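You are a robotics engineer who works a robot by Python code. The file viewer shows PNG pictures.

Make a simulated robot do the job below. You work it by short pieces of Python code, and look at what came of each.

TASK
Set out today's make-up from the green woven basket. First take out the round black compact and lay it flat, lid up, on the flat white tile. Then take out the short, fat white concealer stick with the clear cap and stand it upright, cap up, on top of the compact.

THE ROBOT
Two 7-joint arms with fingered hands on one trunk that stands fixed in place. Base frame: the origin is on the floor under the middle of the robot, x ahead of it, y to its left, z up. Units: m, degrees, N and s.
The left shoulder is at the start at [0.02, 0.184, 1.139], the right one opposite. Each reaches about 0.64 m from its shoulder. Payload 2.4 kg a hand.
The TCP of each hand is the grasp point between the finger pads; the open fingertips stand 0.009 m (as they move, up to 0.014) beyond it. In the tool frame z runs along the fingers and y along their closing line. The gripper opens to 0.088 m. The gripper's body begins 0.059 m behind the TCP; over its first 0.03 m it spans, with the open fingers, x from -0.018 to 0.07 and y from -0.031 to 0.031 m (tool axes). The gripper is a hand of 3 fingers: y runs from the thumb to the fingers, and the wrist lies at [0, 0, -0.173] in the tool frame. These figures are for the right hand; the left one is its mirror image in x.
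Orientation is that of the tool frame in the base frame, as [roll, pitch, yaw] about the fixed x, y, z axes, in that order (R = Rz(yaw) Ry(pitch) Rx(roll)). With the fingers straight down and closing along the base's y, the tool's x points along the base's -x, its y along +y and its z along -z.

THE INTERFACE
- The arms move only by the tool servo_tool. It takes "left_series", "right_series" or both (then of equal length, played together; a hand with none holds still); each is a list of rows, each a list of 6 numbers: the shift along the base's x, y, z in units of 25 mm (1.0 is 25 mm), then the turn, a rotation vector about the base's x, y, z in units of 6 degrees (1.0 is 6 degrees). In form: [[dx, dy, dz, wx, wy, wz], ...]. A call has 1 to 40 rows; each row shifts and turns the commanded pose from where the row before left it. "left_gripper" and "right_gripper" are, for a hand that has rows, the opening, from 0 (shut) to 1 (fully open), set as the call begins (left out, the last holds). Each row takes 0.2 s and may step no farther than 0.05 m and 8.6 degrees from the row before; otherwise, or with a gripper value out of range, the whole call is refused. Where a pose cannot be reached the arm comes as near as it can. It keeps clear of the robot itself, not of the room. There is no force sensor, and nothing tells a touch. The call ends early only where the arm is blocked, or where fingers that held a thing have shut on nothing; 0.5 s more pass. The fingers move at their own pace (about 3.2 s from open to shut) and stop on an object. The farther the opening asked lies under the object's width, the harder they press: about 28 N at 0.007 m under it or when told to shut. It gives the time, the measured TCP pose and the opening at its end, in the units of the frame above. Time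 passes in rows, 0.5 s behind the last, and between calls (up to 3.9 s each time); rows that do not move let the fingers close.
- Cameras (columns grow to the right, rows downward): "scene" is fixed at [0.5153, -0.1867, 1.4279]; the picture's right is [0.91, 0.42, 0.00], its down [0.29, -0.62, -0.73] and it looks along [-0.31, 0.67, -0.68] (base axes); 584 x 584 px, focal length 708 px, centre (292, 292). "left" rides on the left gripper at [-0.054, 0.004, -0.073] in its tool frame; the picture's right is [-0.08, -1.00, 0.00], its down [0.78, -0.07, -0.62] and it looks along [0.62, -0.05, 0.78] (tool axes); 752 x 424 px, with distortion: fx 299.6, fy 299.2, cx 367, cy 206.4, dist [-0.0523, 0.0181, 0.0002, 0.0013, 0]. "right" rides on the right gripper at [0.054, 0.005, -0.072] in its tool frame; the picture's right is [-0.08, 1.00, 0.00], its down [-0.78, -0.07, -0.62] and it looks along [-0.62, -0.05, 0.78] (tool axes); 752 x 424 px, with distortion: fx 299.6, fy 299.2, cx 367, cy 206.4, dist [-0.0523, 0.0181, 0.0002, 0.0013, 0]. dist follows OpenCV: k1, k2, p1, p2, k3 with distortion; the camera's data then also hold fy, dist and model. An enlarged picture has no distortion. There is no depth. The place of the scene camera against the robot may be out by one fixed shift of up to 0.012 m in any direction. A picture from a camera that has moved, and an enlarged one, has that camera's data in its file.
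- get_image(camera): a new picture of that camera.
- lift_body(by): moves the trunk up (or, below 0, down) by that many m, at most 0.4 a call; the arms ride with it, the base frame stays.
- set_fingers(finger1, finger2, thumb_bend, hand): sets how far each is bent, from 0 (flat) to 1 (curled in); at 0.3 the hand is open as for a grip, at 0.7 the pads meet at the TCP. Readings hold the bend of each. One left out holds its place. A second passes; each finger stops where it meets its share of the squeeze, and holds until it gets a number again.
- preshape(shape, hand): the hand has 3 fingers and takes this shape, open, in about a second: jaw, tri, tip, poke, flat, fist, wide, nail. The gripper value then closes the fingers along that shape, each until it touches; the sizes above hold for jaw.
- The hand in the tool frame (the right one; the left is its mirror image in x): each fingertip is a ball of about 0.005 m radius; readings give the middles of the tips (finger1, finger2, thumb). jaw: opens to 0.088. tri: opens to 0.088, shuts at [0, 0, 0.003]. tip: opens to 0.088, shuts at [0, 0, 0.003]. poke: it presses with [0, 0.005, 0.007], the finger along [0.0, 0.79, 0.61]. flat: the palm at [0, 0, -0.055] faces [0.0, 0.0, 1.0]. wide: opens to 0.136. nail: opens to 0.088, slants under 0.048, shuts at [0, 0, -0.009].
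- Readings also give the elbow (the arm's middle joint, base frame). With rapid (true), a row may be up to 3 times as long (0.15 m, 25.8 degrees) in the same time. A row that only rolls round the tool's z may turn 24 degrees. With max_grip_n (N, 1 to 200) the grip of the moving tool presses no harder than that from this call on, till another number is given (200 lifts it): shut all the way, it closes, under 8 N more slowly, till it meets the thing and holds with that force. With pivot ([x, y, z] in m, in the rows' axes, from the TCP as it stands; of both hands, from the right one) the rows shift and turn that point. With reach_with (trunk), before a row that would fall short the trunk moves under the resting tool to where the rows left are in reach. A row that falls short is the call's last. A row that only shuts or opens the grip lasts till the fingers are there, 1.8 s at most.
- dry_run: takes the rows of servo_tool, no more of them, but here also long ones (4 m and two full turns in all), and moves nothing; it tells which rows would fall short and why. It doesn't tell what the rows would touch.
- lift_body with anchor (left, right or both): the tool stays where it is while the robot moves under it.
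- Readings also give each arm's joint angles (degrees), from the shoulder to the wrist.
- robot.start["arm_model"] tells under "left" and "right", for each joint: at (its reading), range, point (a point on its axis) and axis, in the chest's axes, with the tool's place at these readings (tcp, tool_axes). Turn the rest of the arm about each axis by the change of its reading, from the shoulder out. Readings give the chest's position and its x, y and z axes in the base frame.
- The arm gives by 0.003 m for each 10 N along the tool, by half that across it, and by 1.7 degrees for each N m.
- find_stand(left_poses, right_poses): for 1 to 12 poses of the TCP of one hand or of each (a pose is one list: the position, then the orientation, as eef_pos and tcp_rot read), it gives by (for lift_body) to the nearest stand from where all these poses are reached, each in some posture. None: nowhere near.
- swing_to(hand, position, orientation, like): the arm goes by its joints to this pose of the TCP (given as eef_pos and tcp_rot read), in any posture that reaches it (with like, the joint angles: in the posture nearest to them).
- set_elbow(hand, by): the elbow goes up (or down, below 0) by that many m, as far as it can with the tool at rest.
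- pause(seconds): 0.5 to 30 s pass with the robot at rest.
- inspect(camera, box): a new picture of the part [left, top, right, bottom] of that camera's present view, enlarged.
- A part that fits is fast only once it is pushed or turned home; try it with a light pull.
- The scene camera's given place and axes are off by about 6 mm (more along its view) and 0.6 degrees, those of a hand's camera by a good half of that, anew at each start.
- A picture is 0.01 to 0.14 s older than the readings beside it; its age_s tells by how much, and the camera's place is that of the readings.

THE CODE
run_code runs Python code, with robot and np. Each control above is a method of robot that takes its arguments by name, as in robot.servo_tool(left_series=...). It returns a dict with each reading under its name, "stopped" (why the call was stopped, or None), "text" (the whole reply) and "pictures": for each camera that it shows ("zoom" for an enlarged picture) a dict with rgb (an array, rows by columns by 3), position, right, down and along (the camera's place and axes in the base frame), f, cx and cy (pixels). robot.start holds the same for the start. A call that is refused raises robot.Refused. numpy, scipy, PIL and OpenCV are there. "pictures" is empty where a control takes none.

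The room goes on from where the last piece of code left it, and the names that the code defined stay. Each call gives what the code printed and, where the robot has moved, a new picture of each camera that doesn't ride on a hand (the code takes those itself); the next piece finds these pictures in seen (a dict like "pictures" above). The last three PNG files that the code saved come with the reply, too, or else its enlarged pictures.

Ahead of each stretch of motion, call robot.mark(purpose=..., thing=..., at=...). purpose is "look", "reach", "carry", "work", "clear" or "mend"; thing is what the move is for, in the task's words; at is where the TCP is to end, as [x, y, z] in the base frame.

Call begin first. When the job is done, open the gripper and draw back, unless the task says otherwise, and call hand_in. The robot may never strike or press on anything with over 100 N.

Request:
begin()

```text
The code runs in /workdir/runs/start0.
time_s: 0.0
left_eef_pos: [0.1085, 0.4528, 1.0033]
left_tcp_rot: [-180.0, 0.0, 180.0]
left_width: 0.088
left_shape: jaw
left_bend: [0.3, 0.3, 0.3]
left_fingertips: [[-0.0078, 0.0485, 0.0033], [0.008, 0.0485, 0.003], [0.0, -0.0498, 0.0025]]
left_joint angles: [141.8, 17.4, -78.6, 117.4, 48.1, -48.8, -23.1]
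left_elbow: [0.1579, 0.2807, 1.3097]
right_eef_pos: [0.2728, 0.0408, 1.0521]
right_tcp_rot: [-179.9, 0.1, -180.0]
right_width: 0.0881
right_shape: jaw
right_bend: [0.3, 0.3, 0.3]
right_fingertips: [[0.0081, 0.049, 0.0043], [-0.0078, 0.0494, 0.0043], [0.0002, -0.0504, 0.0031]]
right_joint angles: [141.8, -5.3, 54.5, 95.4, -32.0, -60.5, -23.7]
right_elbow: [0.1795, -0.1412, 1.315]
trunk travel left (down, up): [-0.352, 0.478]
chest position: [0.0013, -0.0001, 1.1389]
chest axes: [[1.0, 0.0004, -0.0002], [-0.0004, 1.0, -0.0001], [0.0002, 0.0001, 1.0]]
at 0 s; pictures: scene
```

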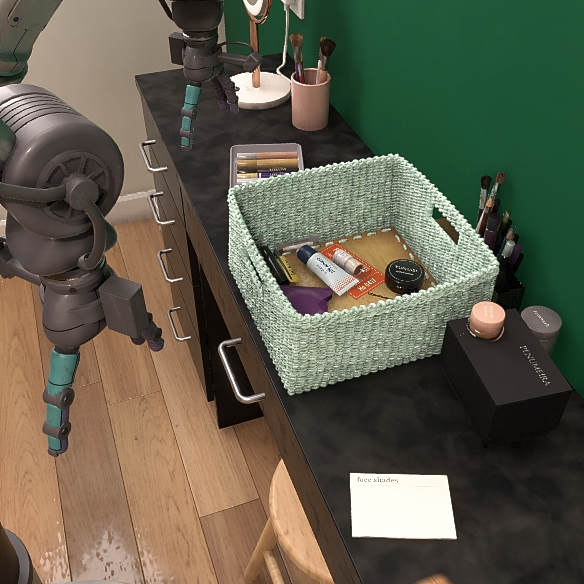

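```python
from PIL import Image
import json
def save(p,n): Image.fromarray(p['rgb']).save(n)
print({k:v for k,v in robot.start.items() if k not in('pictures','text')})
sc=robot.start['pictures']['scene']
print({k:v for k,v in sc.items() if k!='rgb'})
z=robot.inspect(camera='scene',box=[260,190,440,340]);save(z['pictures']['zoom'],'z1.png')
print({k:v for k,v in z['pictures']['zoom'].items() if k!='rgb'})
for c in('left','right'):
    r=robot.get_image(camera=c);save(r['pictures'][c],c+'.png');print({k:v for k,v in r['pictures'][c].items() if k!='rgb'})
```

```text
{'stopped': None, 'time_s': 0.0, 'left_eef_pos': [0.1085, 0.4528, 1.0033], 'left_tcp_rot': [-180.0, 0.0, 180.0], 'left_width': 0.088, 'left_shape': 'jaw', 'left_bend': [0.3, 0.3, 0.3], 'left_fingertips': [[-0.0078, 0.0485, 0.0033], [0.008, 0.0485, 0.003], [0.0, -0.0498, 0.0025]], 'left_joint angles': [141.8, 17.4, -78.6, 117.4, 48.1, -48.8, -23.1], 'left_elbow': [0.1579, 0.2807, 1.3097], 'right_eef_pos': [0.2728, 0.0408, 1.0521], 'right_tcp_rot': [-179.9, 0.1, -180.0], 'right_width': 0.0881, 'right_shape': 'jaw', 'right_bend': [0.3, 0.3, 0.3], 'right_fingertips': [[0.0081, 0.049, 0.0043], [-0.0078, 0.0494, 0.0043], [0.0002, -0.0504, 0.0031]], 'right_joint angles': [141.8, -5.3, 54.5, 95.4, -32.0, -60.5, -23.7], 'right_elbow': [0.1795, -0.1412, 1.315], 'trunk travel left (down, up)': [-0.352, 0.478], 'chest position': [0.0013, -0.0001, 1.1389], 'chest axes': [[1.0, 0.0004, -0.0002], [-0.0004, 1.0, -0.0001], [0.0002, 0.0001, 1.0]], 'arm_model': {'left': {'at': [141.81, 17.39, -78.57, 117.38, 48.09, -48.81, -23.07], 'range': [[-66.0, 170.0], [-23.0, 147.0], [-147.0, 147.0], [2.0, 144.0], [-164.0, 164.0], [-115.0, 115.0], [-172.0, 172.0]], 'point': [[0.0198, 0.123, 0.0003], [0.0198, 0.1842, 0.0003], [0.0621, 0.2056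, 0.0541], [0.1602, 0.2801, 0.1705], [0.1529, 0.3473, 0.1372], [0.1088, 0.4514, 0.0383], [0.1088, 0.4515, -0.0167]], 'axis': [[0.0, -1.0, -0.0001], [-0.7861, -0.0001, 0.6181], [-0.5898, -0.2988, -0.7502], [-0.8072, 0.1891, 0.5592], [0.2937, -0.6931, 0.6583], [0.9203, 0.3913, 0.0014], [-0.0011, -0.001, 1.0]], 'slides': [False, False, False, False, False, False, False], 'tcp': [0.109, 0.4516, -0.1348], 'tool_axes': [[-1.0, 0.0005, -0.0011], [0.0005, 1.0, 0.001], [0.0011, 0.001, -1.0]]}, 'right': {'at': [141.81, -5.34, 54.5, 95.45, -31.99, -60.55, -23.7], 'range': [[-66.0, 170.0], [-23.0, 147.0], [-147.0, 147.0], [2.0, 144.0], [-164.0, 164.0], [-115.0, 115.0], [-172.0, 172.0]], 'point': [[0.0198, -0.1233, 0.0002], [0.0198, -0.1845, 0.0002], [0.0639, -0.1778, 0.0564], [0.1777, -0.141, 0.1765], [0.2195, -0.0802, 0.1611], [0.2719, 0.0397, 0.0875], [0.272, 0.0397, 0.0325]], 'axis': [[0.0, -1.0, -0.0001], [0.7861, 0.0001, -0.6181], [0.6154, 0.093, 0.7827], [-0.6734, 0.5781, 0.4608], [0.3494, 0.7981, -0.4908], [0.9163, -0.4005, 0.001], [0.0013, 0.0005, -1.0]], 'slides': [False, False, False, False, False, False, False], 'tcp': [0.2721, 0.0398, -0.0856], 'tool_axes': [[-1.0, -0.0016, -0.0013], [-0.0016, 1.0, 0.0005], [0.0013, 0.0005, -1.0]]}}}
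{'position': array([ 0.5153, -0.1867,  1.4279]), 'right': array([0.9074, 0.4202, 0.    ]), 'down': array([ 0.2855, -0.6164, -0.7339]), 'along': array([-0.3084,  0.6659, -0.6793]), 'f': 708.4, 'cx': 292.0, 'cy': 292.0, 'age_s': 0.043}
{'position': array([ 0.5153, -0.1867,  1.4279]), 'right': array([0.9074, 0.4202, 0.    ]), 'down': array([ 0.2855, -0.6164, -0.7339]), 'along': array([-0.3084,  0.6659, -0.6793]), 'f': 2298.3, 'cx': 103.8, 'cy': 379.6, 'age_s': 0.043}
{'position': array([0.1631, 0.4576, 1.0761]), 'right': array([ 0.0863, -0.9963, -0.0016]), 'down': array([-0.7808, -0.0687,  0.621 ]), 'along': array([-0.6187, -0.0523, -0.7839]), 'f': 299.6, 'cx': 367.0, 'cy': 206.4, 'fy': 299.2, 'dist': array([-0.0523,  0.0181,  0.0002,  0.0013,  0.    ]), 'model': 'radial', 'age_s': 0.022}
{'position': array([0.217 , 0.0443, 1.1257]), 'right': array([0.0827, 0.9966, 0.0012]), 'down': array([ 0.7801, -0.0655,  0.6223]), 'along': array([ 0.6202, -0.0505, -0.7828]), 'f': 299.6, 'cx': 367.0, 'cy': 206.4, 'fy': 299.2, 'dist': array([-0.0523,  0.0181,  0.0002,  0.0013,  0.    ]), 'model': 'radial', 'age_s': 0.028}
at 0 s; pictures: z1.png, left.png, right.png
```

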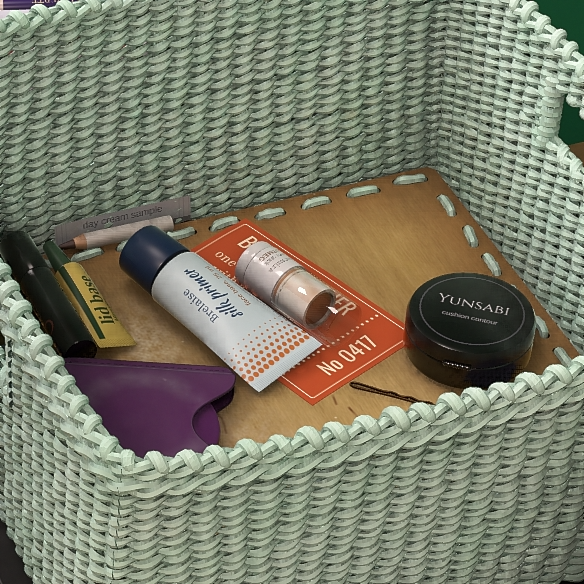

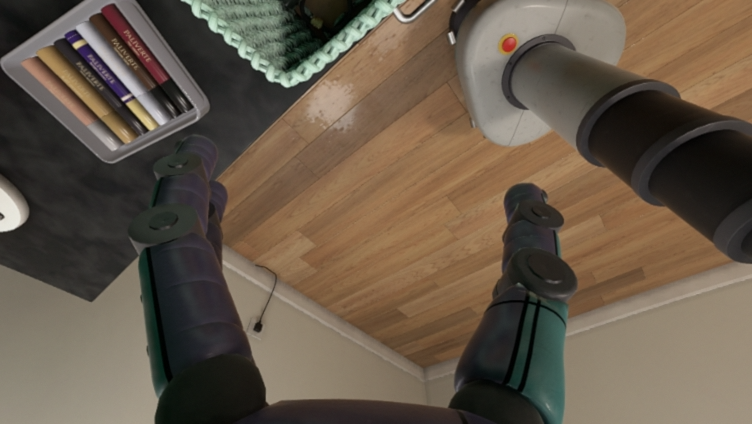

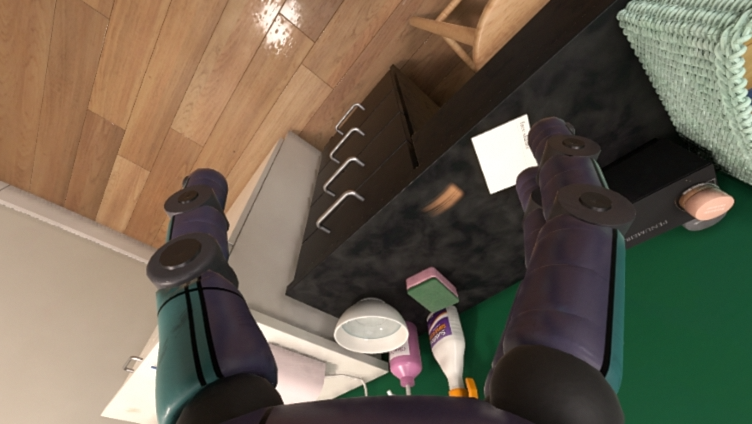

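```python
import cv2
from scipy.spatial.transform import Rotation as R
def ray(p,u,v):
    if 'dist' in p and p.get('dist') is not None:
        K=np.array([[p['f'],0,p['cx']],[0,p['fy'],p['cy']],[0,0,1]])
        x,y=cv2.undistortPoints(np.array([[[u,v]]],float),K,np.array(p['dist'],float))[0,0]
    else: x,y=(u-p['cx'])/p['f'],(v-p['cy'])/p['f']
    d=x*np.array(p['right'])+y*np.array(p['down'])+np.array(p['along'])
    return np.array(p['position'],float),d/np.linalg.norm(d)
def atz(p,u,v,z):
    o,d=ray(p,u,v);return o+d*(z-o[2])/d[2]
def tri(*obs):
    A=np.zeros((3,3));b=np.zeros(3);rs=[ray(*o) for o in obs]
    for o,d in rs:
        M=np.eye(3)-np.outer(d,d);A+=M;b+=M@o
    X=np.linalg.solve(A,b)
    return X,[round(float(np.linalg.norm(np.cross(X-o,d))),4) for o,d in rs]
def proj(p,X):
    X=np.atleast_2d(X)-np.array(p['position'])
    c=np.stack([X@np.array(p['right']),X@np.array(p['down']),X@np.array(p['along'])],1)
    if p.get('dist') is not None:
        K=np.array([[p['f'],0,p['cx']],[0,p['fy'],p['cy']],[0,0,1]])
        return cv2.projectPoints(c,np.zeros(3),np.zeros(3),K,np.array(p['dist'],float))[0][:,0]
    return np.stack([c[:,0]/c[:,2]*p['f']+p['cx'],c[:,1]/c[:,2]*p['f']+p['cy']],1)
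def zoom(cam,box,n):
    p=robot.inspect(camera=cam,box=box)['pictures']['zoom'];save(p,n);return p
np.set_printoptions(precision=4,suppress=True)
L0=robot.get_image(camera='left')['pictures']['left'];R0=robot.get_image(camera='right')['pictures']['right']
zt=zoom('scene',[330,440,474,584],'zt.png')
zr=zoom('right',[440,90,580,210],'zr.png')
zb=zoom('right',[600,0,752,240],'zb.png')
print(zr['rgb'].shape,zb['rgb'].shape)
```

```text
(421, 752, 3) (421, 752, 3)
at 0 s; pictures: zt.png, zr.png, zb.png
```

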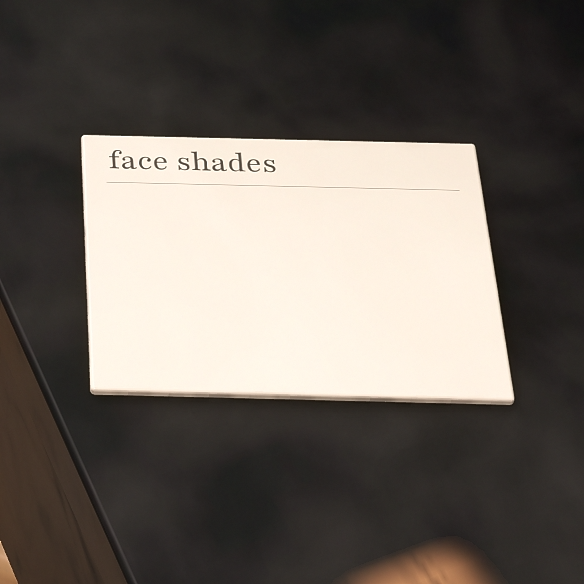

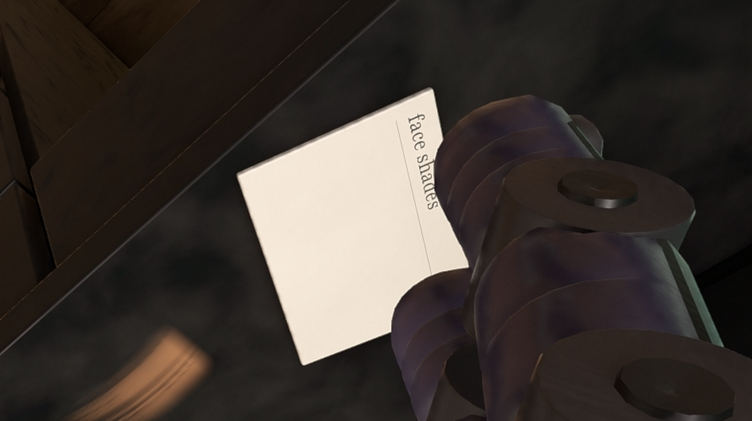

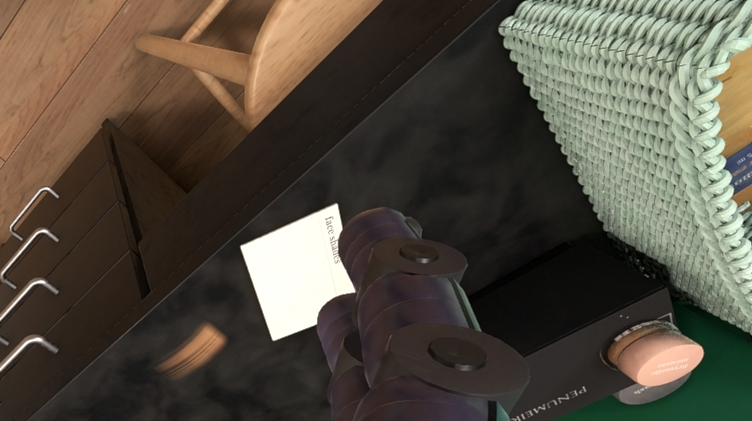

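```python
for a,b in [((82,135),(432,89)),((91,391),(239,177)),((514,402),(303,365))]:
    print(tri((zt,*a),(zr,*b)))
zs=zoom('scene',[215,130,515,430],'zs.png')
zl=zoom('left',[0,0,420,236],'zl.png')
z2=zoom('scene',[315,225,385,295],'z2.png')
```

```text
(array([0.3864, 0.2489, 0.7327]), [0.0004, 0.0004])
(array([0.4169, 0.1774, 0.7349]), [0.0006, 0.0006])
(array([0.517 , 0.2205, 0.7349]), [0.0007, 0.0007])
at 0 s; pictures: zs.png, zl.png, z2.png
```

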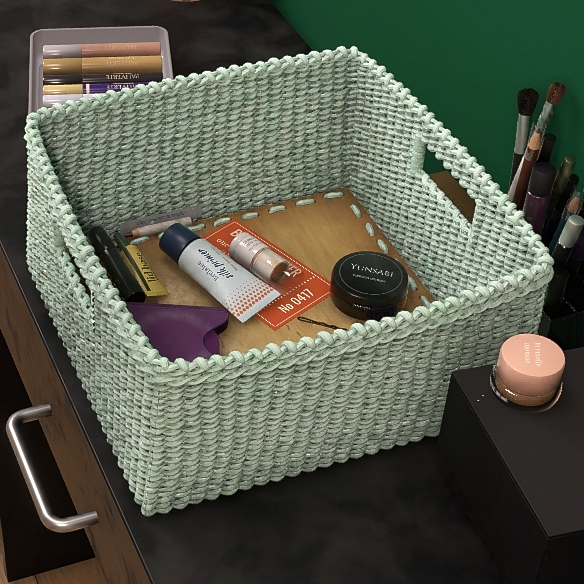

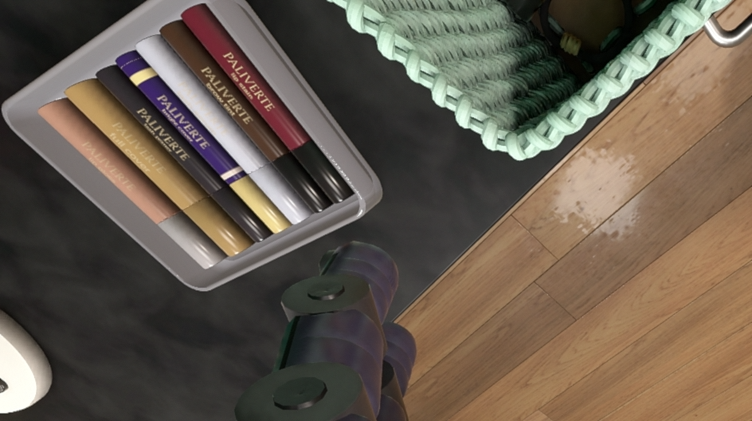

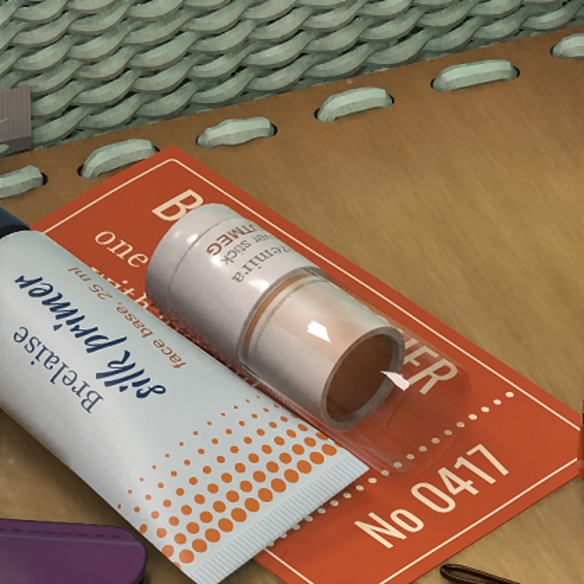

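```python
print('rim corner far-left',tri((zs,33,118),(zl,517,145)))
print('bottom corner',tri((zs,145,513),(zb,503,28)), atz(zs,145,513,0.731))
print('rim near', tri((zs,160,365),(zb,692,70)))
for h in (0.86,0.87,0.88):
  print(h,[atz(zs,*q,h) for q in[(33,118),(355,52),(549,267),(160,365)]])
print('floor far right corner',atz(zs,347,188,0.737), 'outer bottom',atz(zs,440,432,0.731))
zc=zoom('scene',[370,240,440,310],'zc.png')
for q in [(175,248),(430,425),(360,378)]: print(atz(z2,*q,0.75))
```

```text
rim corner far-left (array([0.1046, 0.5058, 0.8744]), [0.0001, 0.0001])
bottom corner (array([0.2753, 0.3253, 0.7333]), [0.0015, 0.0015]) [0.2748 0.3251 0.731 ]
rim near (array([0.2809, 0.333 , 0.859 ]), [0.0013, 0.0013])
0.86 [array([0.0938, 0.5239, 0.86  ]), array([0.2752, 0.7046, 0.86  ]), array([0.4668, 0.5164, 0.86  ]), array([0.2807, 0.3338, 0.86  ])]
0.87 [array([0.1012, 0.5114, 0.87  ]), array([0.2794, 0.6889, 0.87  ]), array([0.4677, 0.504 , 0.87  ]), array([0.2849, 0.3246, 0.87  ])]
0.88 [array([0.1087, 0.4989, 0.88  ]), array([0.2836, 0.6732, 0.88  ]), array([0.4685, 0.4917, 0.88  ]), array([0.289 , 0.3155, 0.88  ])]
floor far right corner [0.2836 0.6979 0.737 ] outer bottom [0.4275 0.4734 0.731 ]
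[0.2327 0.5798 0.75  ]
[0.2909 0.554  0.75  ]
[0.2754 0.5606 0.75  ]
at 0 s; pictures: zc.png
```

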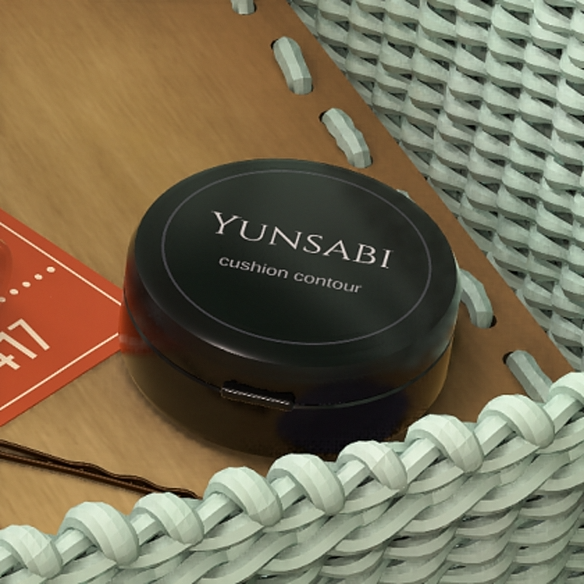

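```python
from scipy.optimize import least_squares
for h in (0.758,0.763,0.768): print(h,atz(zc,297,257,h),[atz(zc,*q,h) for q in[(162,255),(432,262),(300,170),(295,345)]])
def circ(c,r,n=60):
    t=np.linspace(0,2*np.pi,n);return np.array(c)+r*np.stack([np.cos(t),np.sin(t),0*t],1)
def draw(p,polys,n,col=(0,255,0)):
    im=np.ascontiguousarray(p['rgb']).copy()
    for P in polys: cv2.polylines(im,[np.round(proj(p,P)*16).astype(np.int32)],False,col,1,cv2.LINE_AA,4)
    Image.fromarray(im).save(n)
c=atz(zc,297,257,0.763)
draw(zc,[circ(c,0.0232),circ(c-[0,0,0.014],0.029),circ(c-[0,0,0.025],0.028)],'zc.png')
AM=robot.start['arm_model']['left']
def fk(q,chest=(0.0013,0,1.1389)):
    pts=np.array(AM['point'],float);ax=np.array(AM['axis'],float);tcp=np.array(AM['tcp'],float);T=np.array(AM['tool_axes'],float).T
    for i in range(7):
        Rm=R.from_rotvec(ax[i]/np.linalg.norm(ax[i])*np.radians(q[i]-AM['at'][i])).as_matrix();o=pts[i].copy()
        pts[i+1:]=(pts[i+1:]-o)@Rm.T+o;ax[i+1:]=ax[i+1:]@Rm.T;tcp=Rm@(tcp-o)+o;T=Rm@T
    return pts+chest,tcp+chest,T
for e in (2,10,20,30,40,60):
    q=list(AM['at']);q[3]=e;p,_,_=fk(q);print(e,np.linalg.norm(p[5]-p[1]))
zh=zoom('scene',[0,60,240,470],'zh.png')
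zh2=zoom('scene',[130,0,290,160],'zh2.png')
```

```text
0.758 [0.3406 0.5794 0.758 ] [array([0.3193, 0.5701, 0.758 ]), array([0.3621, 0.5879, 0.758 ]), array([0.3338, 0.6018, 0.758 ]), array([0.3474, 0.5575, 0.758 ])]
0.763 [0.3419 0.5737 0.763 ] [array([0.3208, 0.5644, 0.763 ]), array([0.3633, 0.5821, 0.763 ]), array([0.3352, 0.5959, 0.763 ]), array([0.3487, 0.552 , 0.763 ])]
0.768 [0.3432 0.5679 0.768 ] [array([0.3222, 0.5588, 0.768 ]), array([0.3644, 0.5763, 0.768 ]), array([0.3365, 0.59  , 0.768 ]), array([0.3499, 0.5464, 0.768 ])]
2 0.4608504719178417
10 0.4628198060639025
20 0.4621154636068258
30 0.4578996145000838
40 0.45020449720904016
60 0.42463809593100627
at 0 s; pictures: zc.png, zh.png, zh2.png
```

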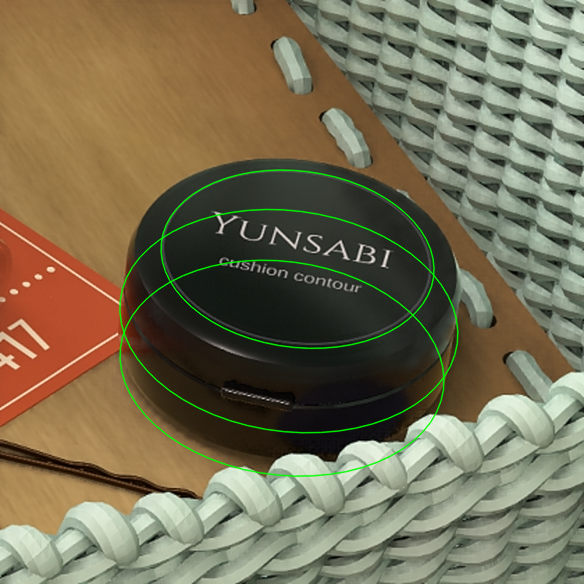

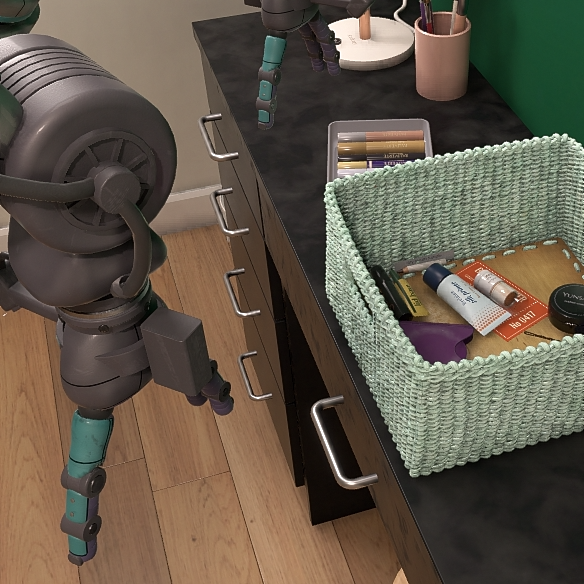

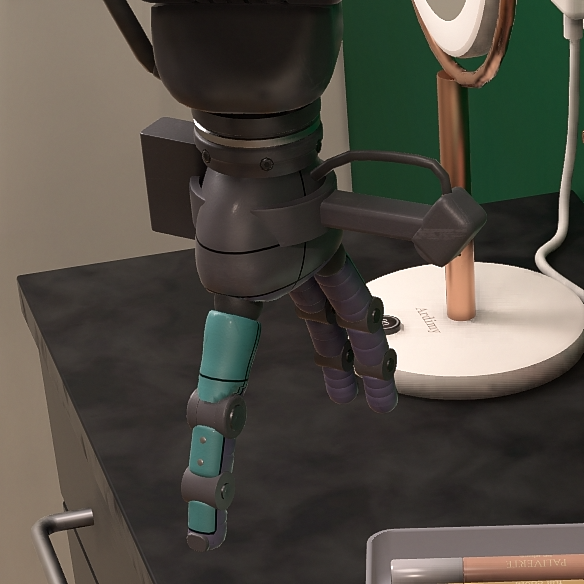

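```python
S=robot.start
def Rm(rpy): return R.from_euler('xyz',rpy,degrees=True).as_matrix()
def rpy(M): return [float(x) for x in R.from_matrix(M).as_euler('xyz',degrees=True)]
for h,z in(('left',zh2),('right',zh)):
    tips=np.array(S[h+'_fingertips'])@Rm(S[h+'_tcp_rot']).T+S[h+'_eef_pos'];print(h,proj(z,tips), proj(z,np.array(S[h+'_eef_pos'])+[0,0,0.173]))
D=np.diag([-1.,1,-1])
def ori(az,tilt,side=0):
    # az: azimuth of camera side (-x); tilt: fingers swing toward camera side; side: fingers swing toward +y
    return R.from_euler('z',az,degrees=True).as_matrix()@R.from_euler('x',side,degrees=True).as_matrix()@R.from_euler('y',-tilt,degrees=True).as_matrix()@D
def pose(p,M): return [float(x) for x in p]+rpy(M)
sh=np.array([0.021,0.184])
for az,t in[(50,20),(50,25),(50,30),(50,35),(50,40)]:
    M=ori(az,t);p=np.array([0.341,0.578,0.750]);w=p-0.173*M[:,2]
    print(az,t,w,np.linalg.norm(w[:2]-sh),robot.find_stand(left_poses=[pose(p,M)])['text'])
for az,t,s in[(-24,0,0),(-24,-15,0),(-24,-25,0),(-24,-25,10),(-24,-25,20),(-24,-35,20)]:
    M=ori(az,t,s);p=np.array([0.255,0.57,0.750]);w=p-0.173*M[:,2]
    print(az,t,s,w,np.linalg.norm(w[:2]-sh),robot.find_stand(left_poses=[pose(p,M)])['text'])
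```

```text
left [[374.9445 401.618 ]
 [333.8058 391.2001]
 [203.1456 534.1878]] [[ 231.8123 -100.1707]]
right [[199.9812 402.4458]
 [226.6249 411.4678]
 [ 89.0443 553.685 ]] [[ 70.9692 162.4545]]
50 20 [0.303  0.5327 0.9126] 0.4484176600902862 by: None
50 25 [0.294  0.522  0.9068] 0.4344765475992162 by: -0.2
50 30 [0.2854 0.5117 0.8998] 0.42109192178890986 by: -0.2
50 35 [0.2772 0.502  0.8917] 0.40836564128409475 by: -0.2
50 40 [0.2695 0.4928 0.8825] 0.39639454953382797 by: -0.2
-24 0 0 [0.255 0.57  0.923] 0.45138896752136065 by: None
-24 -15 0 [0.2959 0.5518 0.9171] 0.45917385804039423 by: None
-24 -25 0 [0.3218 0.5403 0.9068] 0.466260277966709 by: None
-24 -25 10 [0.3107 0.5154 0.9044] 0.44017677775736025 by: None
-24 -25 20 [0.3    0.4913 0.8973] 0.4150260313362533 by: -0.2
-24 -35 20 [0.3259 0.4854 0.8832] 0.428724521349365 by: -0.2
at 0 s; pictures: scene
```

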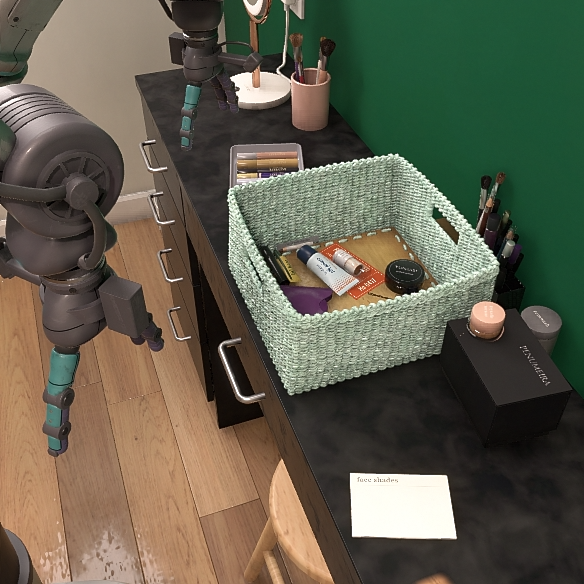

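```python
from scipy.special import comb
last=S
def cur(): return np.array(last['left_eef_pos']),Rm(last['left_tcp_rot'])
def rows_from(ps,Ms):
    return [[float(v) for v in np.r_[(ps[i+1]-ps[i])/0.025,np.degrees(R.from_matrix(Ms[i+1]@Ms[i].T).as_rotvec())/6]] for i in range(len(ps)-1)]
def ease(t): t=np.clip(t,0,1);return t*t*(3-2*t)
def plan(ctrl,M1,n,rot=(0,1),start=None):
    p0,M0=start if start is not None else cur()
    P=np.array([p0]+[np.array(c,float) for c in ctrl]);k=len(P)-1
    u=np.linspace(0,1,400)[:,None];B=sum(comb(k,i)*u**i*(1-u)**(k-i)*P[i] for i in range(k+1))
    s=np.r_[0,np.cumsum(np.linalg.norm(np.diff(B,axis=0),axis=1))]+np.linspace(0,1e-9,400);s/=s[-1]
    t=np.linspace(0,1,n+1);ps=np.stack([np.interp(ease(t),s,B[:,j]) for j in range(3)],1)
    rv=R.from_matrix(M1@M0.T).as_rotvec()
    Ms=[R.from_rotvec(rv*e).as_matrix()@M0 for e in ease((t-rot[0])/(rot[1]-rot[0]))]
    return ps,Ms
def show(r):
    print({k:r[k] for k in('stopped','time_s','left_eef_pos','left_tcp_rot','left_width','left_bend','left_fingertips','left_joint angles','left_elbow','chest position') if k in r})
def go(ps,Ms,**kw):
    global last
    last=robot.servo_tool(left_series=rows_from(ps,Ms),**kw);show(last);return last
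def dry(seq,dz=0):
    p0,M0=cur();ps=[p0]+[np.array(p)+[0,0,dz] for p,_ in seq];Ms=[M0]+[M for _,M in seq]
    return robot.dry_run(left_series=rows_from(ps,Ms))
for dz in(0.11,0.13,0.15):
    Mc=ori(47,26);Mk=ori(-24,-15,14)
    r=dry([((0.30,0.53,0.90),Mc),((0.339,0.576,0.755),Mc),((0.31,0.53,0.93),Mc),((0.45,0.26,0.92),ori(15,26)),((0.452,0.235,0.753),ori(15,26)),((0.42,0.235,0.93),ori(15,26)),((0.27,0.52,0.92),Mk),((0.255,0.57,0.757),Mk),((0.27,0.52,0.93),Mk),((0.45,0.26,0.93),ori(10,75)),((0.452,0.235,0.78),ori(10,75))],dz)
    print(dz,r['text'])
```

```text
0.11 every row is in reach
left fingertips at the last pose, as now bent (base frame): [[0.449, 0.283, 0.897], [0.445, 0.282, 0.882], [0.464, 0.185, 0.89]]
0.13 every row is in reach
left fingertips at the last pose, as now bent (base frame): [[0.449, 0.283, 0.917], [0.445, 0.282, 0.902], [0.464, 0.185, 0.91]]
0.15 every row is in reach
left fingertips at the last pose, as now bent (base frame): [[0.449, 0.283, 0.937], [0.445, 0.282, 0.922], [0.464, 0.185, 0.93]]
at 0 s; pictures: scene
```

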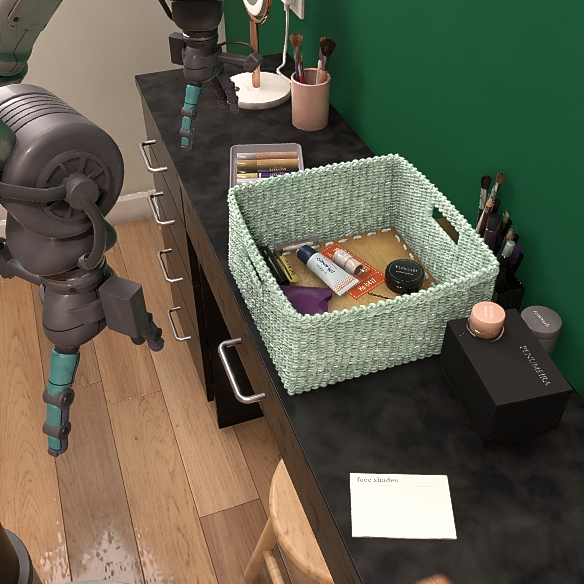

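```python
robot.mark(purpose='reach',thing='round black compact',at=[0.339,0.576,0.755])
Mc=ori(47,26)
go(*plan([(0.30,0.535,1.015)],Mc,12),left_gripper=0.88)
L1=robot.get_image(camera='left')['pictures']['left'];save(L1,'l1.png')
if last['stopped'] is None:
    last=robot.lift_body(by=-0.14);show(last)
    L2=robot.get_image(camera='left')['pictures']['left'];save(L2,'l2.png')
```

```text
{'stopped': None, 'time_s': 2.9, 'left_eef_pos': [0.3018, 0.5347, 1.0135], 'left_tcp_rot': [179.9, 26.3, -133.2], 'left_width': 0.0759, 'left_bend': [0.35, 0.35, 0.35], 'left_fingertips': [[-0.0083, 0.0429, 0.0031], [0.0084, 0.0431, 0.0024], [-0.0004, -0.0455, 0.002]], 'left_joint angles': [123.6, 16.5, -65.8, 85.4, 73.5, -45.0, 38.0], 'left_elbow': [0.2136, 0.276, 1.2474], 'chest position': [0.0013, -0.0001, 1.1385]}
{'stopped': None, 'time_s': 5.2, 'left_eef_pos': [0.3009, 0.5345, 0.876], 'left_tcp_rot': [179.9, 26.3, -133.3], 'left_width': 0.0759, 'left_bend': [0.35, 0.35, 0.35], 'left_fingertips': [[-0.0083, 0.0429, 0.0031], [0.0084, 0.0431, 0.0024], [-0.0004, -0.0455, 0.002]], 'left_joint angles': [123.1, 16.3, -66.2, 85.5, 74.3, -45.5, 37.6], 'left_elbow': [0.2124, 0.2747, 1.1117], 'chest position': [0.0003, -0.0004, 0.9993]}
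at 5 s; pictures: scene, l1.png, l2.png
```

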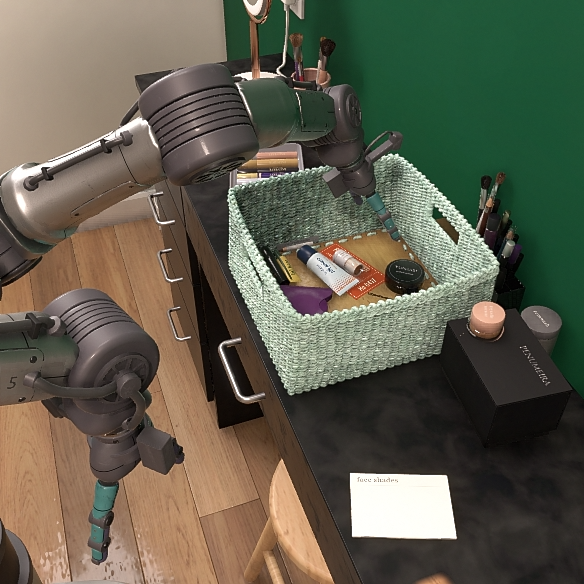

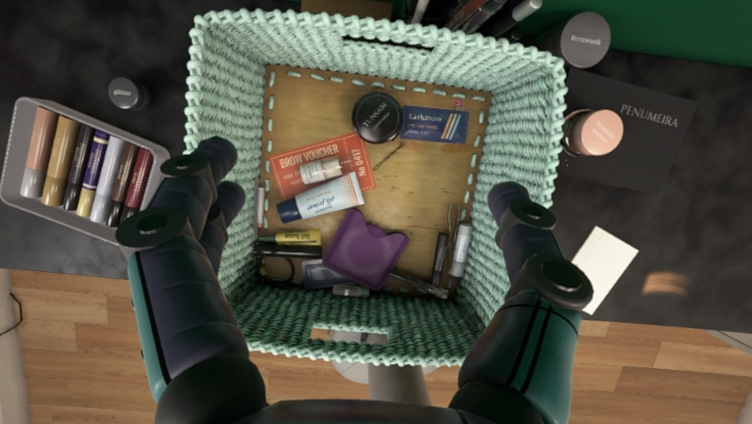

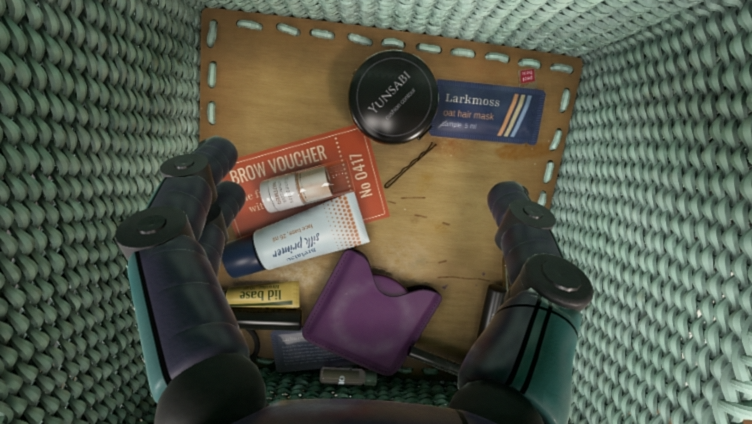

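```python
hc=zoom('left',[310,35,550,170],'hc.png')
hk=zoom('left',[200,125,440,285],'hk.png')
z3=zoom('scene',[290,215,430,355],'z3.png')
```

```text
at 5 s; pictures: hc.png, hk.png, z3.png
```

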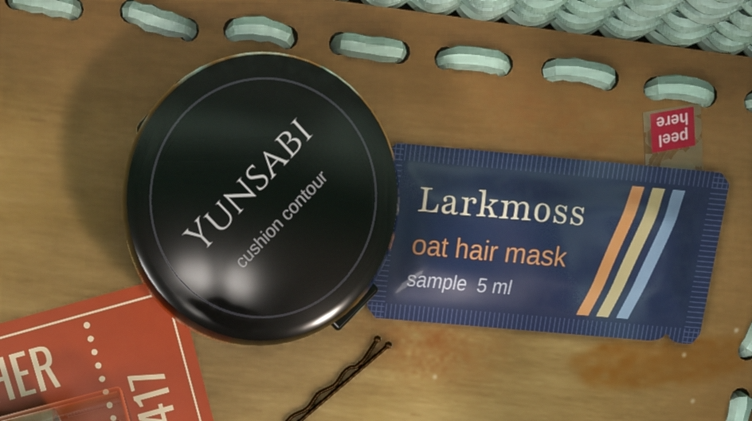

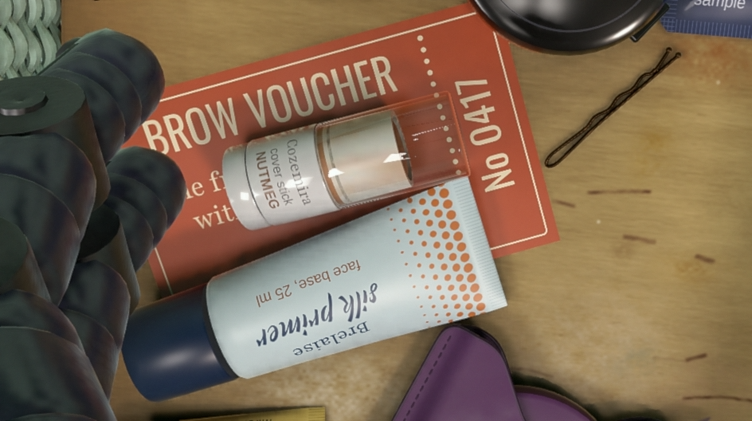

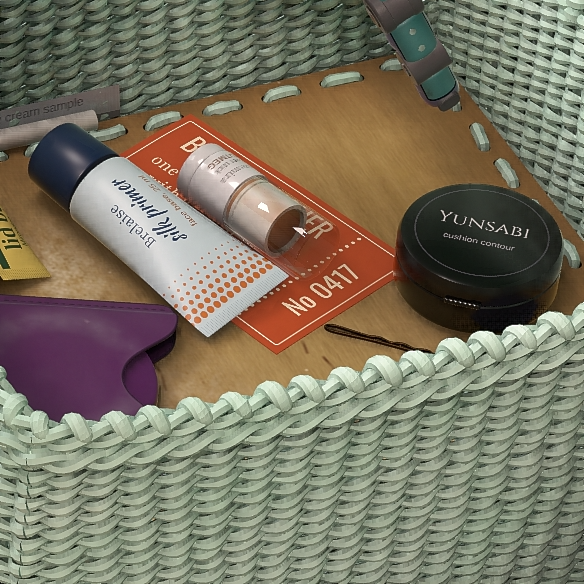

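```python
print('voucher corner',tri((z3,277,354),(hk,559,240)))
print('pin end',tri((z3,326,327),(hk,548,165)))
print('compact centre',tri((zc,297,257),(hc,264,187)))
print('Y foot',tri((zc,221,237),(hc,207,246)),'I top',tri((zc,388,249),(hc,295,121)))
print('clasp',tri((zc,257,397),(hc,357,309)))
print('crimp near',tri((z3,207,337),(hk,507,305)),'crimp far',tri((z3,288,275),(hk,467,177)))
print('basket corner',tri((zs,347,188),(L2,203,8)),tri((L1,266,64),(L2,203,8)))
print('compact L1 L2',tri((L1,377.5,117),(hc,264,187)))
print('tile',[atz(L1,*q,0.734) for q in[(597,226),(639,251),(591,315)]])
print([atz(zt,*q,0.734) for q in[(82,135),(474,144),(514,402),(91,391)]])
```

```text
voucher corner (array([0.2956, 0.4936, 0.757 ]), [0.0023, 0.0023])
pin end (array([0.306 , 0.5122, 0.7573]), [0.0021, 0.0021])
compact centre (array([0.3447, 0.557 , 0.7771]), [0.001, 0.001])
Y foot (array([0.3303, 0.5557, 0.7774]), [0.0024, 0.0024]) I top (array([0.3575, 0.5632, 0.7783]), [0.002, 0.002])
clasp (array([0.3473, 0.5263, 0.7718]), [0.0021, 0.0021])
crimp near (array([0.2729, 0.4888, 0.76  ]), [0.002, 0.002]) crimp far (array([0.2876, 0.5243, 0.764 ]), [0.002, 0.002])
basket corner (array([0.2873, 0.6759, 0.7535]), [0.002, 0.002]) (array([0.2855, 0.675 , 0.7537]), [0.0001, 0.0001])
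compact L1 L2 (array([0.3405, 0.5551, 0.795 ]), [0.0008, 0.0008])
tile [array([0.4918, 0.2612, 0.734 ]), array([0.5219, 0.1894, 0.734 ]), array([0.419 , 0.1471, 0.734 ])]
[array([0.3866, 0.2476, 0.734 ]), array([0.4865, 0.2907, 0.734 ]), array([0.5169, 0.2203, 0.734 ]), array([0.4167, 0.1772, 0.734 ])]
at 5 s; pictures: none, as the robot has not moved
```

```python
def crop(p,box,k,n):
    im=Image.fromarray(p['rgb']).crop(box);im=im.resize((im.width*k,im.height*k),Image.BICUBIC);im.save(n)
crop(L1,(560,210,660,330),6,'c1.png');crop(L1,(255,55,495,235),4,'c2.png')
for a,b,c in [((474,144),None,(597,226)),((514,402),(303,365),(639,251)),((91,391),(239,177),(591,315))]:
    print(tri((zt,*a),(L1,*c)), tri((zr,*b),(L1,*c)) if b else '')
zf=zoom('scene',[310,120,430,250],'zf.png')
tips=np.array(last['left_fingertips'])@cur()[1].T+cur()[0];print(proj(zf,tips),proj(L2,tips),proj(hk,tips))
```

```text
(array([0.485 , 0.2765, 0.7529]), [0.0025, 0.0025]) 
(array([0.5142, 0.208 , 0.7526]), [0.003, 0.003]) (array([0.5057, 0.2125, 0.7554]), [0.0033, 0.0033])
(array([0.4165, 0.1672, 0.7517]), [0.0028, 0.0028]) (array([0.4101, 0.1713, 0.7547]), [0.0027, 0.0027])
[[278.0711 335.9109]
 [230.2546 365.2505]
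 [393.4531 518.9144]] [[221.7968 155.4646]
 [231.397  202.8285]
 [513.0572 200.5651]] [[121.5076  80.726 ]
 [147.6506 204.5593]
 [880.3065 198.671 ]]
at 5 s; pictures: c1.png, c2.png, zf.png
```

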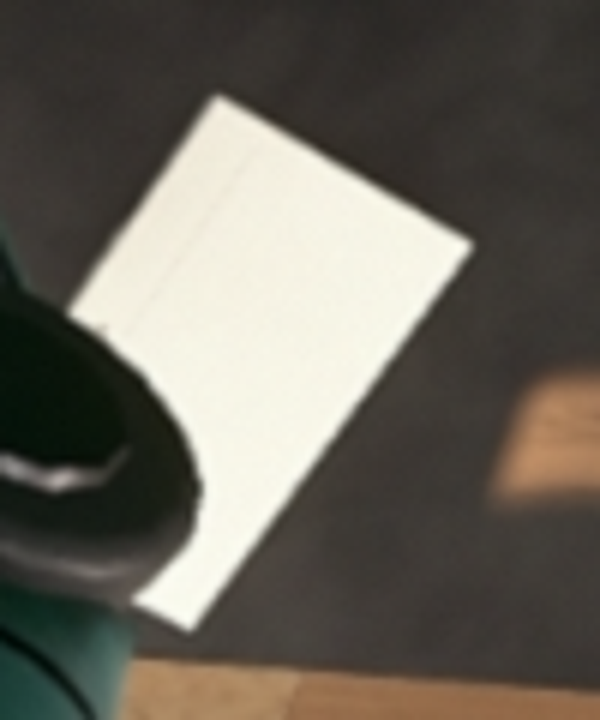

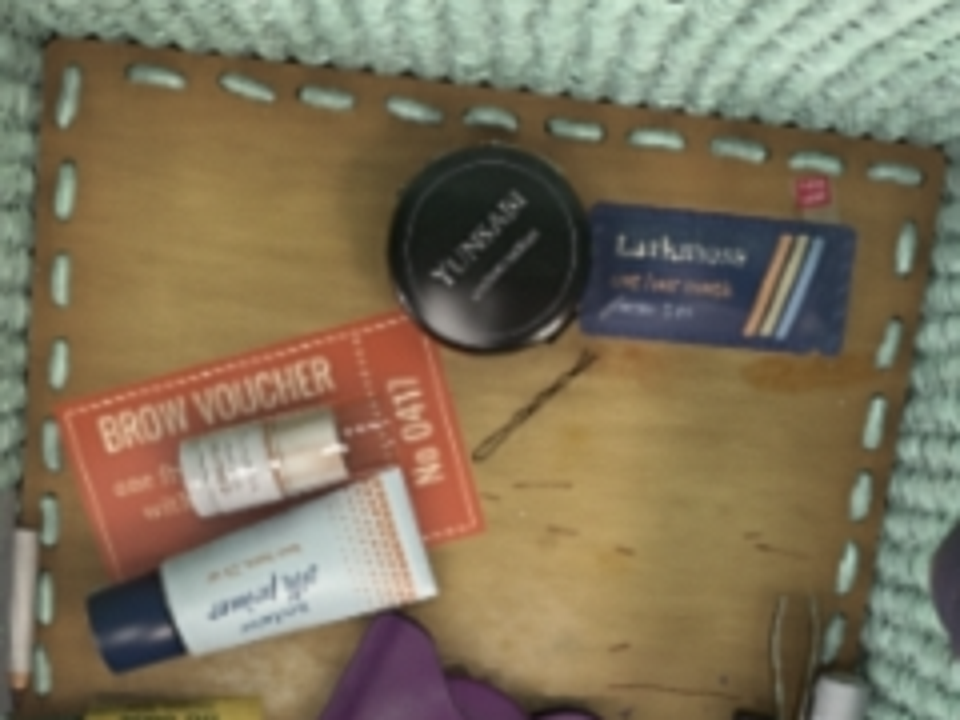

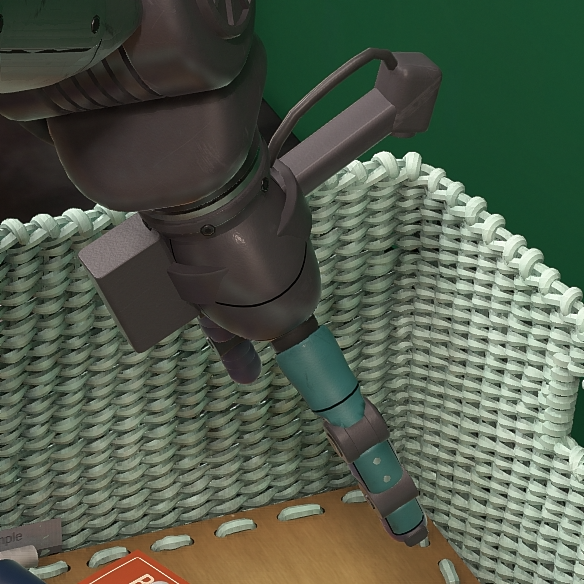

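```python
for p in (sc,zt,zs,z2,zc,zh,zh2,z3,zf): p['cam']=0
for p in (L0,zl,L1,L2,hc,hk): p['cam']=1
for p in (R0,zr,zb): p['cam']=2
for p,k in((L0,0),(zl,0),(L1,1),(L2,2),(hc,2),(hk,2)): p['view']=k
c1=lambda x,y:(L1,560+x/6,210+y/6); c2=lambda x,y:(L1,255+x/4,55+y/4)
OBS={'tA':[(zt,82,135),(zr,432,90)],'tB':[(zt,474,144),c1(217,94)],'tC':[(zt,514,401),(zr,303,365),c1(475,243)],'tD':[(zt,91,390),(zr,238,177),c1(191,633)],
'rim':[(zs,33,118),(zl,517,145)],
'vc':[(z3,277,354),(hk,559,240),c2(485,530)],'pin':[(z3,326,327),(hk,548,165),c2(477,459)],'cc':[(zc,297,257),(hc,264,187),c2(490,243)],
'Y':[(zc,221,237),(hc,207,246)],'I':[(zc,388,249),(hc,295,121)],'clasp':[(zc,257,397),(hc,357,309)],
'cn':[(z3,207,337),(hk,507,305),c2(437,594)],'cf':[(z3,288,275),(hk,467,177),c2(398,468)],'bc':[(zs,347,188),(L2,203,8),c2(47,40)],
'peel':[(hc,672,130),c2(813,191)],'sach':[(hc,698,342),c2(839,354)],'pin2':[(hc,382,343),c2(592,356)]}
t0=np.array(S['left_fingertips'])@Rm(S['left_tcp_rot']).T+S['left_eef_pos'];t1=np.array(S['right_fingertips'])@Rm(S['right_tcp_rot']).T+S['right_eef_pos']
KN=[(t0[2],zh2,203,537),(t0[0],zh2,381,399),(t0[1],zh2,341,389),(t1[2],zh,80,553),(tips[2],zf,409,528),(tips[1],zf,243,366)]
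def corr(p,x):
    q=dict(p);c=x[6*p['cam']:6*p['cam']+6];A=np.stack([p['right'],p['down'],p['along']],1)
    q['position']=np.array(p['position'])+A@c[:3];A=A@R.from_rotvec(c[3:]).as_matrix()
    if 'view' in p and 18+6*p['view']+6<=len(x):
        c=x[18+6*p['view']:24+6*p['view']];q['position']=q['position']+c[:3];A=R.from_rotvec(c[3:]).as_matrix()@A
    q['right'],q['down'],q['along']=A.T;return q
def BA(nv):
    names=list(OBS);X0=np.array([tri(*OBS[n])[0] for n in names]);nc=18+6*nv
    sig=np.r_[[.007,.007,.009],[np.radians(.5)]*3,([.0025]*3+[np.radians(.3)]*3)*2,([.0008]*3+[np.radians(.15)]*3)*nv]
    def res(x):
        r=list(x[:nc]/sig);X=x[nc:].reshape(-1,3)
        for n,P in zip(names,X):
            for p,u,v in OBS[n]:
                s=(0.6 if p['f']<400 else 2.0)*(4 if n in('rim','bc','clasp') else 1)
                r+=list((proj(corr(p,x[:nc]),P)[0]-[u,v])/s)
        for P,p,u,v in KN:
            r+=list((proj(corr(p,x[:nc]),P)[0]-[u,v])/(0.002*p['f']/np.linalg.norm(P-p['position'])))
        return np.array(r)
    s=least_squares(res,np.r_[np.zeros(nc),X0.ravel()],x_scale=0.001);C=np.sqrt(np.diag(np.linalg.inv(s.jac.T@s.jac)))
    print('cost',s.cost,len(s.fun)-len(s.x));print(s.x[:nc].reshape(-1,6))
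    X=dict(zip(names,s.x[nc:].reshape(-1,3)))
    for n,e in zip(names,C[nc:].reshape(-1,3)):print(n,X[n],e)
    return s.x[:nc],X
print(hc['right'],L2['right'],hc.get('dist'))
cx,X=BA(3)
```

```text
[ 0.7782 -0.627   0.037 ] [ 0.7782 -0.627   0.037 ] None
cost 14.456257954710344 45
[[ 0.0001  0.0046  0.0106  0.0075 -0.0031  0.0008]
 [-0.0007 -0.0003  0.0016  0.0007 -0.0013 -0.0055]
 [-0.0002  0.0028  0.0008 -0.0048 -0.0014  0.0021]
 [-0.     -0.      0.     -0.      0.0001  0.    ]
 [-0.0001 -0.     -0.0001  0.0003  0.0005  0.0009]
 [ 0.0001  0.0001 -0.0001  0.0002 -0.0001  0.0004]]
tA [0.3849 0.2401 0.751 ] [0.0016 0.0023 0.0033]
tB [0.4811 0.2808 0.7521] [0.0017 0.002  0.0027]
tC [0.5106 0.213  0.7524] [0.0019 0.002  0.0028]
tD [0.4141 0.1712 0.7529] [0.0017 0.0018 0.0028]
rim [0.1038 0.5066 0.875 ] [0.0044 0.0048 0.0093]
vc [0.2932 0.4949 0.758 ] [0.0013 0.0021 0.0024]
pin [0.3036 0.513  0.7588] [0.0013 0.0021 0.0024]
cc [0.3415 0.5571 0.7791] [0.0012 0.0023 0.0023]
Y [0.3274 0.5559 0.7792] [0.0012 0.0023 0.0023]
I [0.354  0.5632 0.7804] [0.0012 0.0023 0.0024]
clasp [0.3442 0.5271 0.7733] [0.0016 0.0026 0.003 ]
cn [0.2708 0.4898 0.7609] [0.0013 0.0021 0.0023]
cf [0.2853 0.5251 0.7652] [0.0013 0.0022 0.0024]
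bc [0.2843 0.6731 0.7569] [0.0021 0.0057 0.0091]
peel [0.4232 0.5128 0.757 ] [0.0024 0.0024 0.0045]
sach [0.4019 0.4725 0.7618] [0.0021 0.0026 0.0045]
pin2 [0.3478 0.515  0.7536] [0.002  0.0026 0.0091]
at 5 s; pictures: none, as the robot has not moved
```

```python
C=lambda p:corr(p,cx)
def ctri(*obs): return tri(*[(C(p),u,v) for p,u,v in obs])
p0,M0=cur()
def ontool(p,u,v,y,pm=None):
    p0,M0=pm or cur();o,d=ray(C(p),u,v);o=M0.T@(o-p0);d=M0.T@d;return o+d*(y-o[1])/d[1]
print('cam',[ontool(zf,*q,-0.004) for q in[(442,72),(424,132),(415,52)]])
print('box',[ontool(zf,*q,-0.012) for q in[(96,280),(138,352)]])
print('rim far L',ctri((zs,355,52),(L1,200,19)),'far R',ctri((zs,549,267),(L1,559,62)))
print('floor edge',[ (lambda P:(P,P[0]+P[1]))(atz(C(L2),*q,0.758)) for q in[(203,8),(400,31),(583,57)]])
print('rim inner',[ (lambda P:(P,P[0]+P[1]))(atz(C(L1),*q,0.875)) for q in[(300,25),(390,35),(480,52)]])
print('near rim',[ (lambda P:(P,P[0]+P[1]))(atz(C(L1),*q,0.88)) for q in[(260,345),(450,360)]])
print('compact edge',[np.linalg.norm((atz(C(hc),*q,0.772)-X['cc'])[:2]) for q in[(125,195),(399,195),(264,52),(262,345)]])
```

```text
cam [array([-0.0686, -0.004 , -0.0917]), array([-0.0579, -0.004 , -0.0777]), array([-0.0641, -0.004 , -0.1027])]
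box [array([ 0.0381, -0.012 , -0.1058]), array([ 0.0379, -0.012 , -0.0766])]
rim far L (array([0.2764, 0.6824, 0.8742]), [0.0002, 0.0002]) far R (array([0.4622, 0.5023, 0.8709]), [0.0001, 0.0001])
floor edge [(array([0.2846, 0.6724, 0.758 ]), np.float64(0.9569522950643155)), (array([0.372 , 0.5861, 0.758 ]), np.float64(0.9581457728249607)), (array([0.4596, 0.4999, 0.758 ]), np.float64(0.9594561015023177))]
rim inner [(array([0.3273, 0.6359, 0.875 ]), np.float64(0.9632336327012687)), (array([0.3722, 0.5924, 0.875 ]), np.float64(0.9646345894064224)), (array([0.4164, 0.5443, 0.875 ]), np.float64(0.9607601050589671))]
near rim [(array([0.1394, 0.4709, 0.88  ]), np.float64(0.6102930153119026)), (array([0.2549, 0.3549, 0.88  ]), np.float64(0.6097870287992968))]
compact edge [np.float64(0.026573734551726135), np.float64(0.028645054673910073), np.float64(0.0267002980473858), np.float64(0.029185213350649265)]
at 5 s; pictures: none, as the robot has not moved
```

```python
g=np.array([0.3415,0.5565,0.7695])-0.003*Mc[:,2]
robot.mark(purpose='reach',thing='round black compact',at=g.tolist())
go(*plan([g-0.03*Mc[:,2]],Mc,7))
L3=robot.get_image(camera='left')['pictures']['left'];save(L3,'l3.png')
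hc3=zoom('left',[220,110,520,280],'hc3.png')
z4=zoom('scene',[345,205,455,315],'z4.png');P3=cur();tips3=np.array(last['left_fingertips'])@P3[1].T+P3[0]
```

```text
{'stopped': None, 'time_s': 7.1, 'left_eef_pos': [0.3315, 0.5451, 0.7976], 'left_tcp_rot': [-179.9, 25.5, -132.7], 'left_width': 0.0759, 'left_bend': [0.35, 0.35, 0.35], 'left_fingertips': [[-0.0083, 0.0429, 0.0031], [0.0084, 0.0431, 0.0024], [-0.0004, -0.0455, 0.002]], 'left_joint angles': [108.9, 23.8, -55.7, 71.2, 77.1, -39.3, 43.1], 'left_elbow': [0.2252, 0.302, 1.0548], 'chest position': [0.0002, -0.0005, 0.9992]}
at 7 s; pictures: scene, l3.png, hc3.png, z4.png
```

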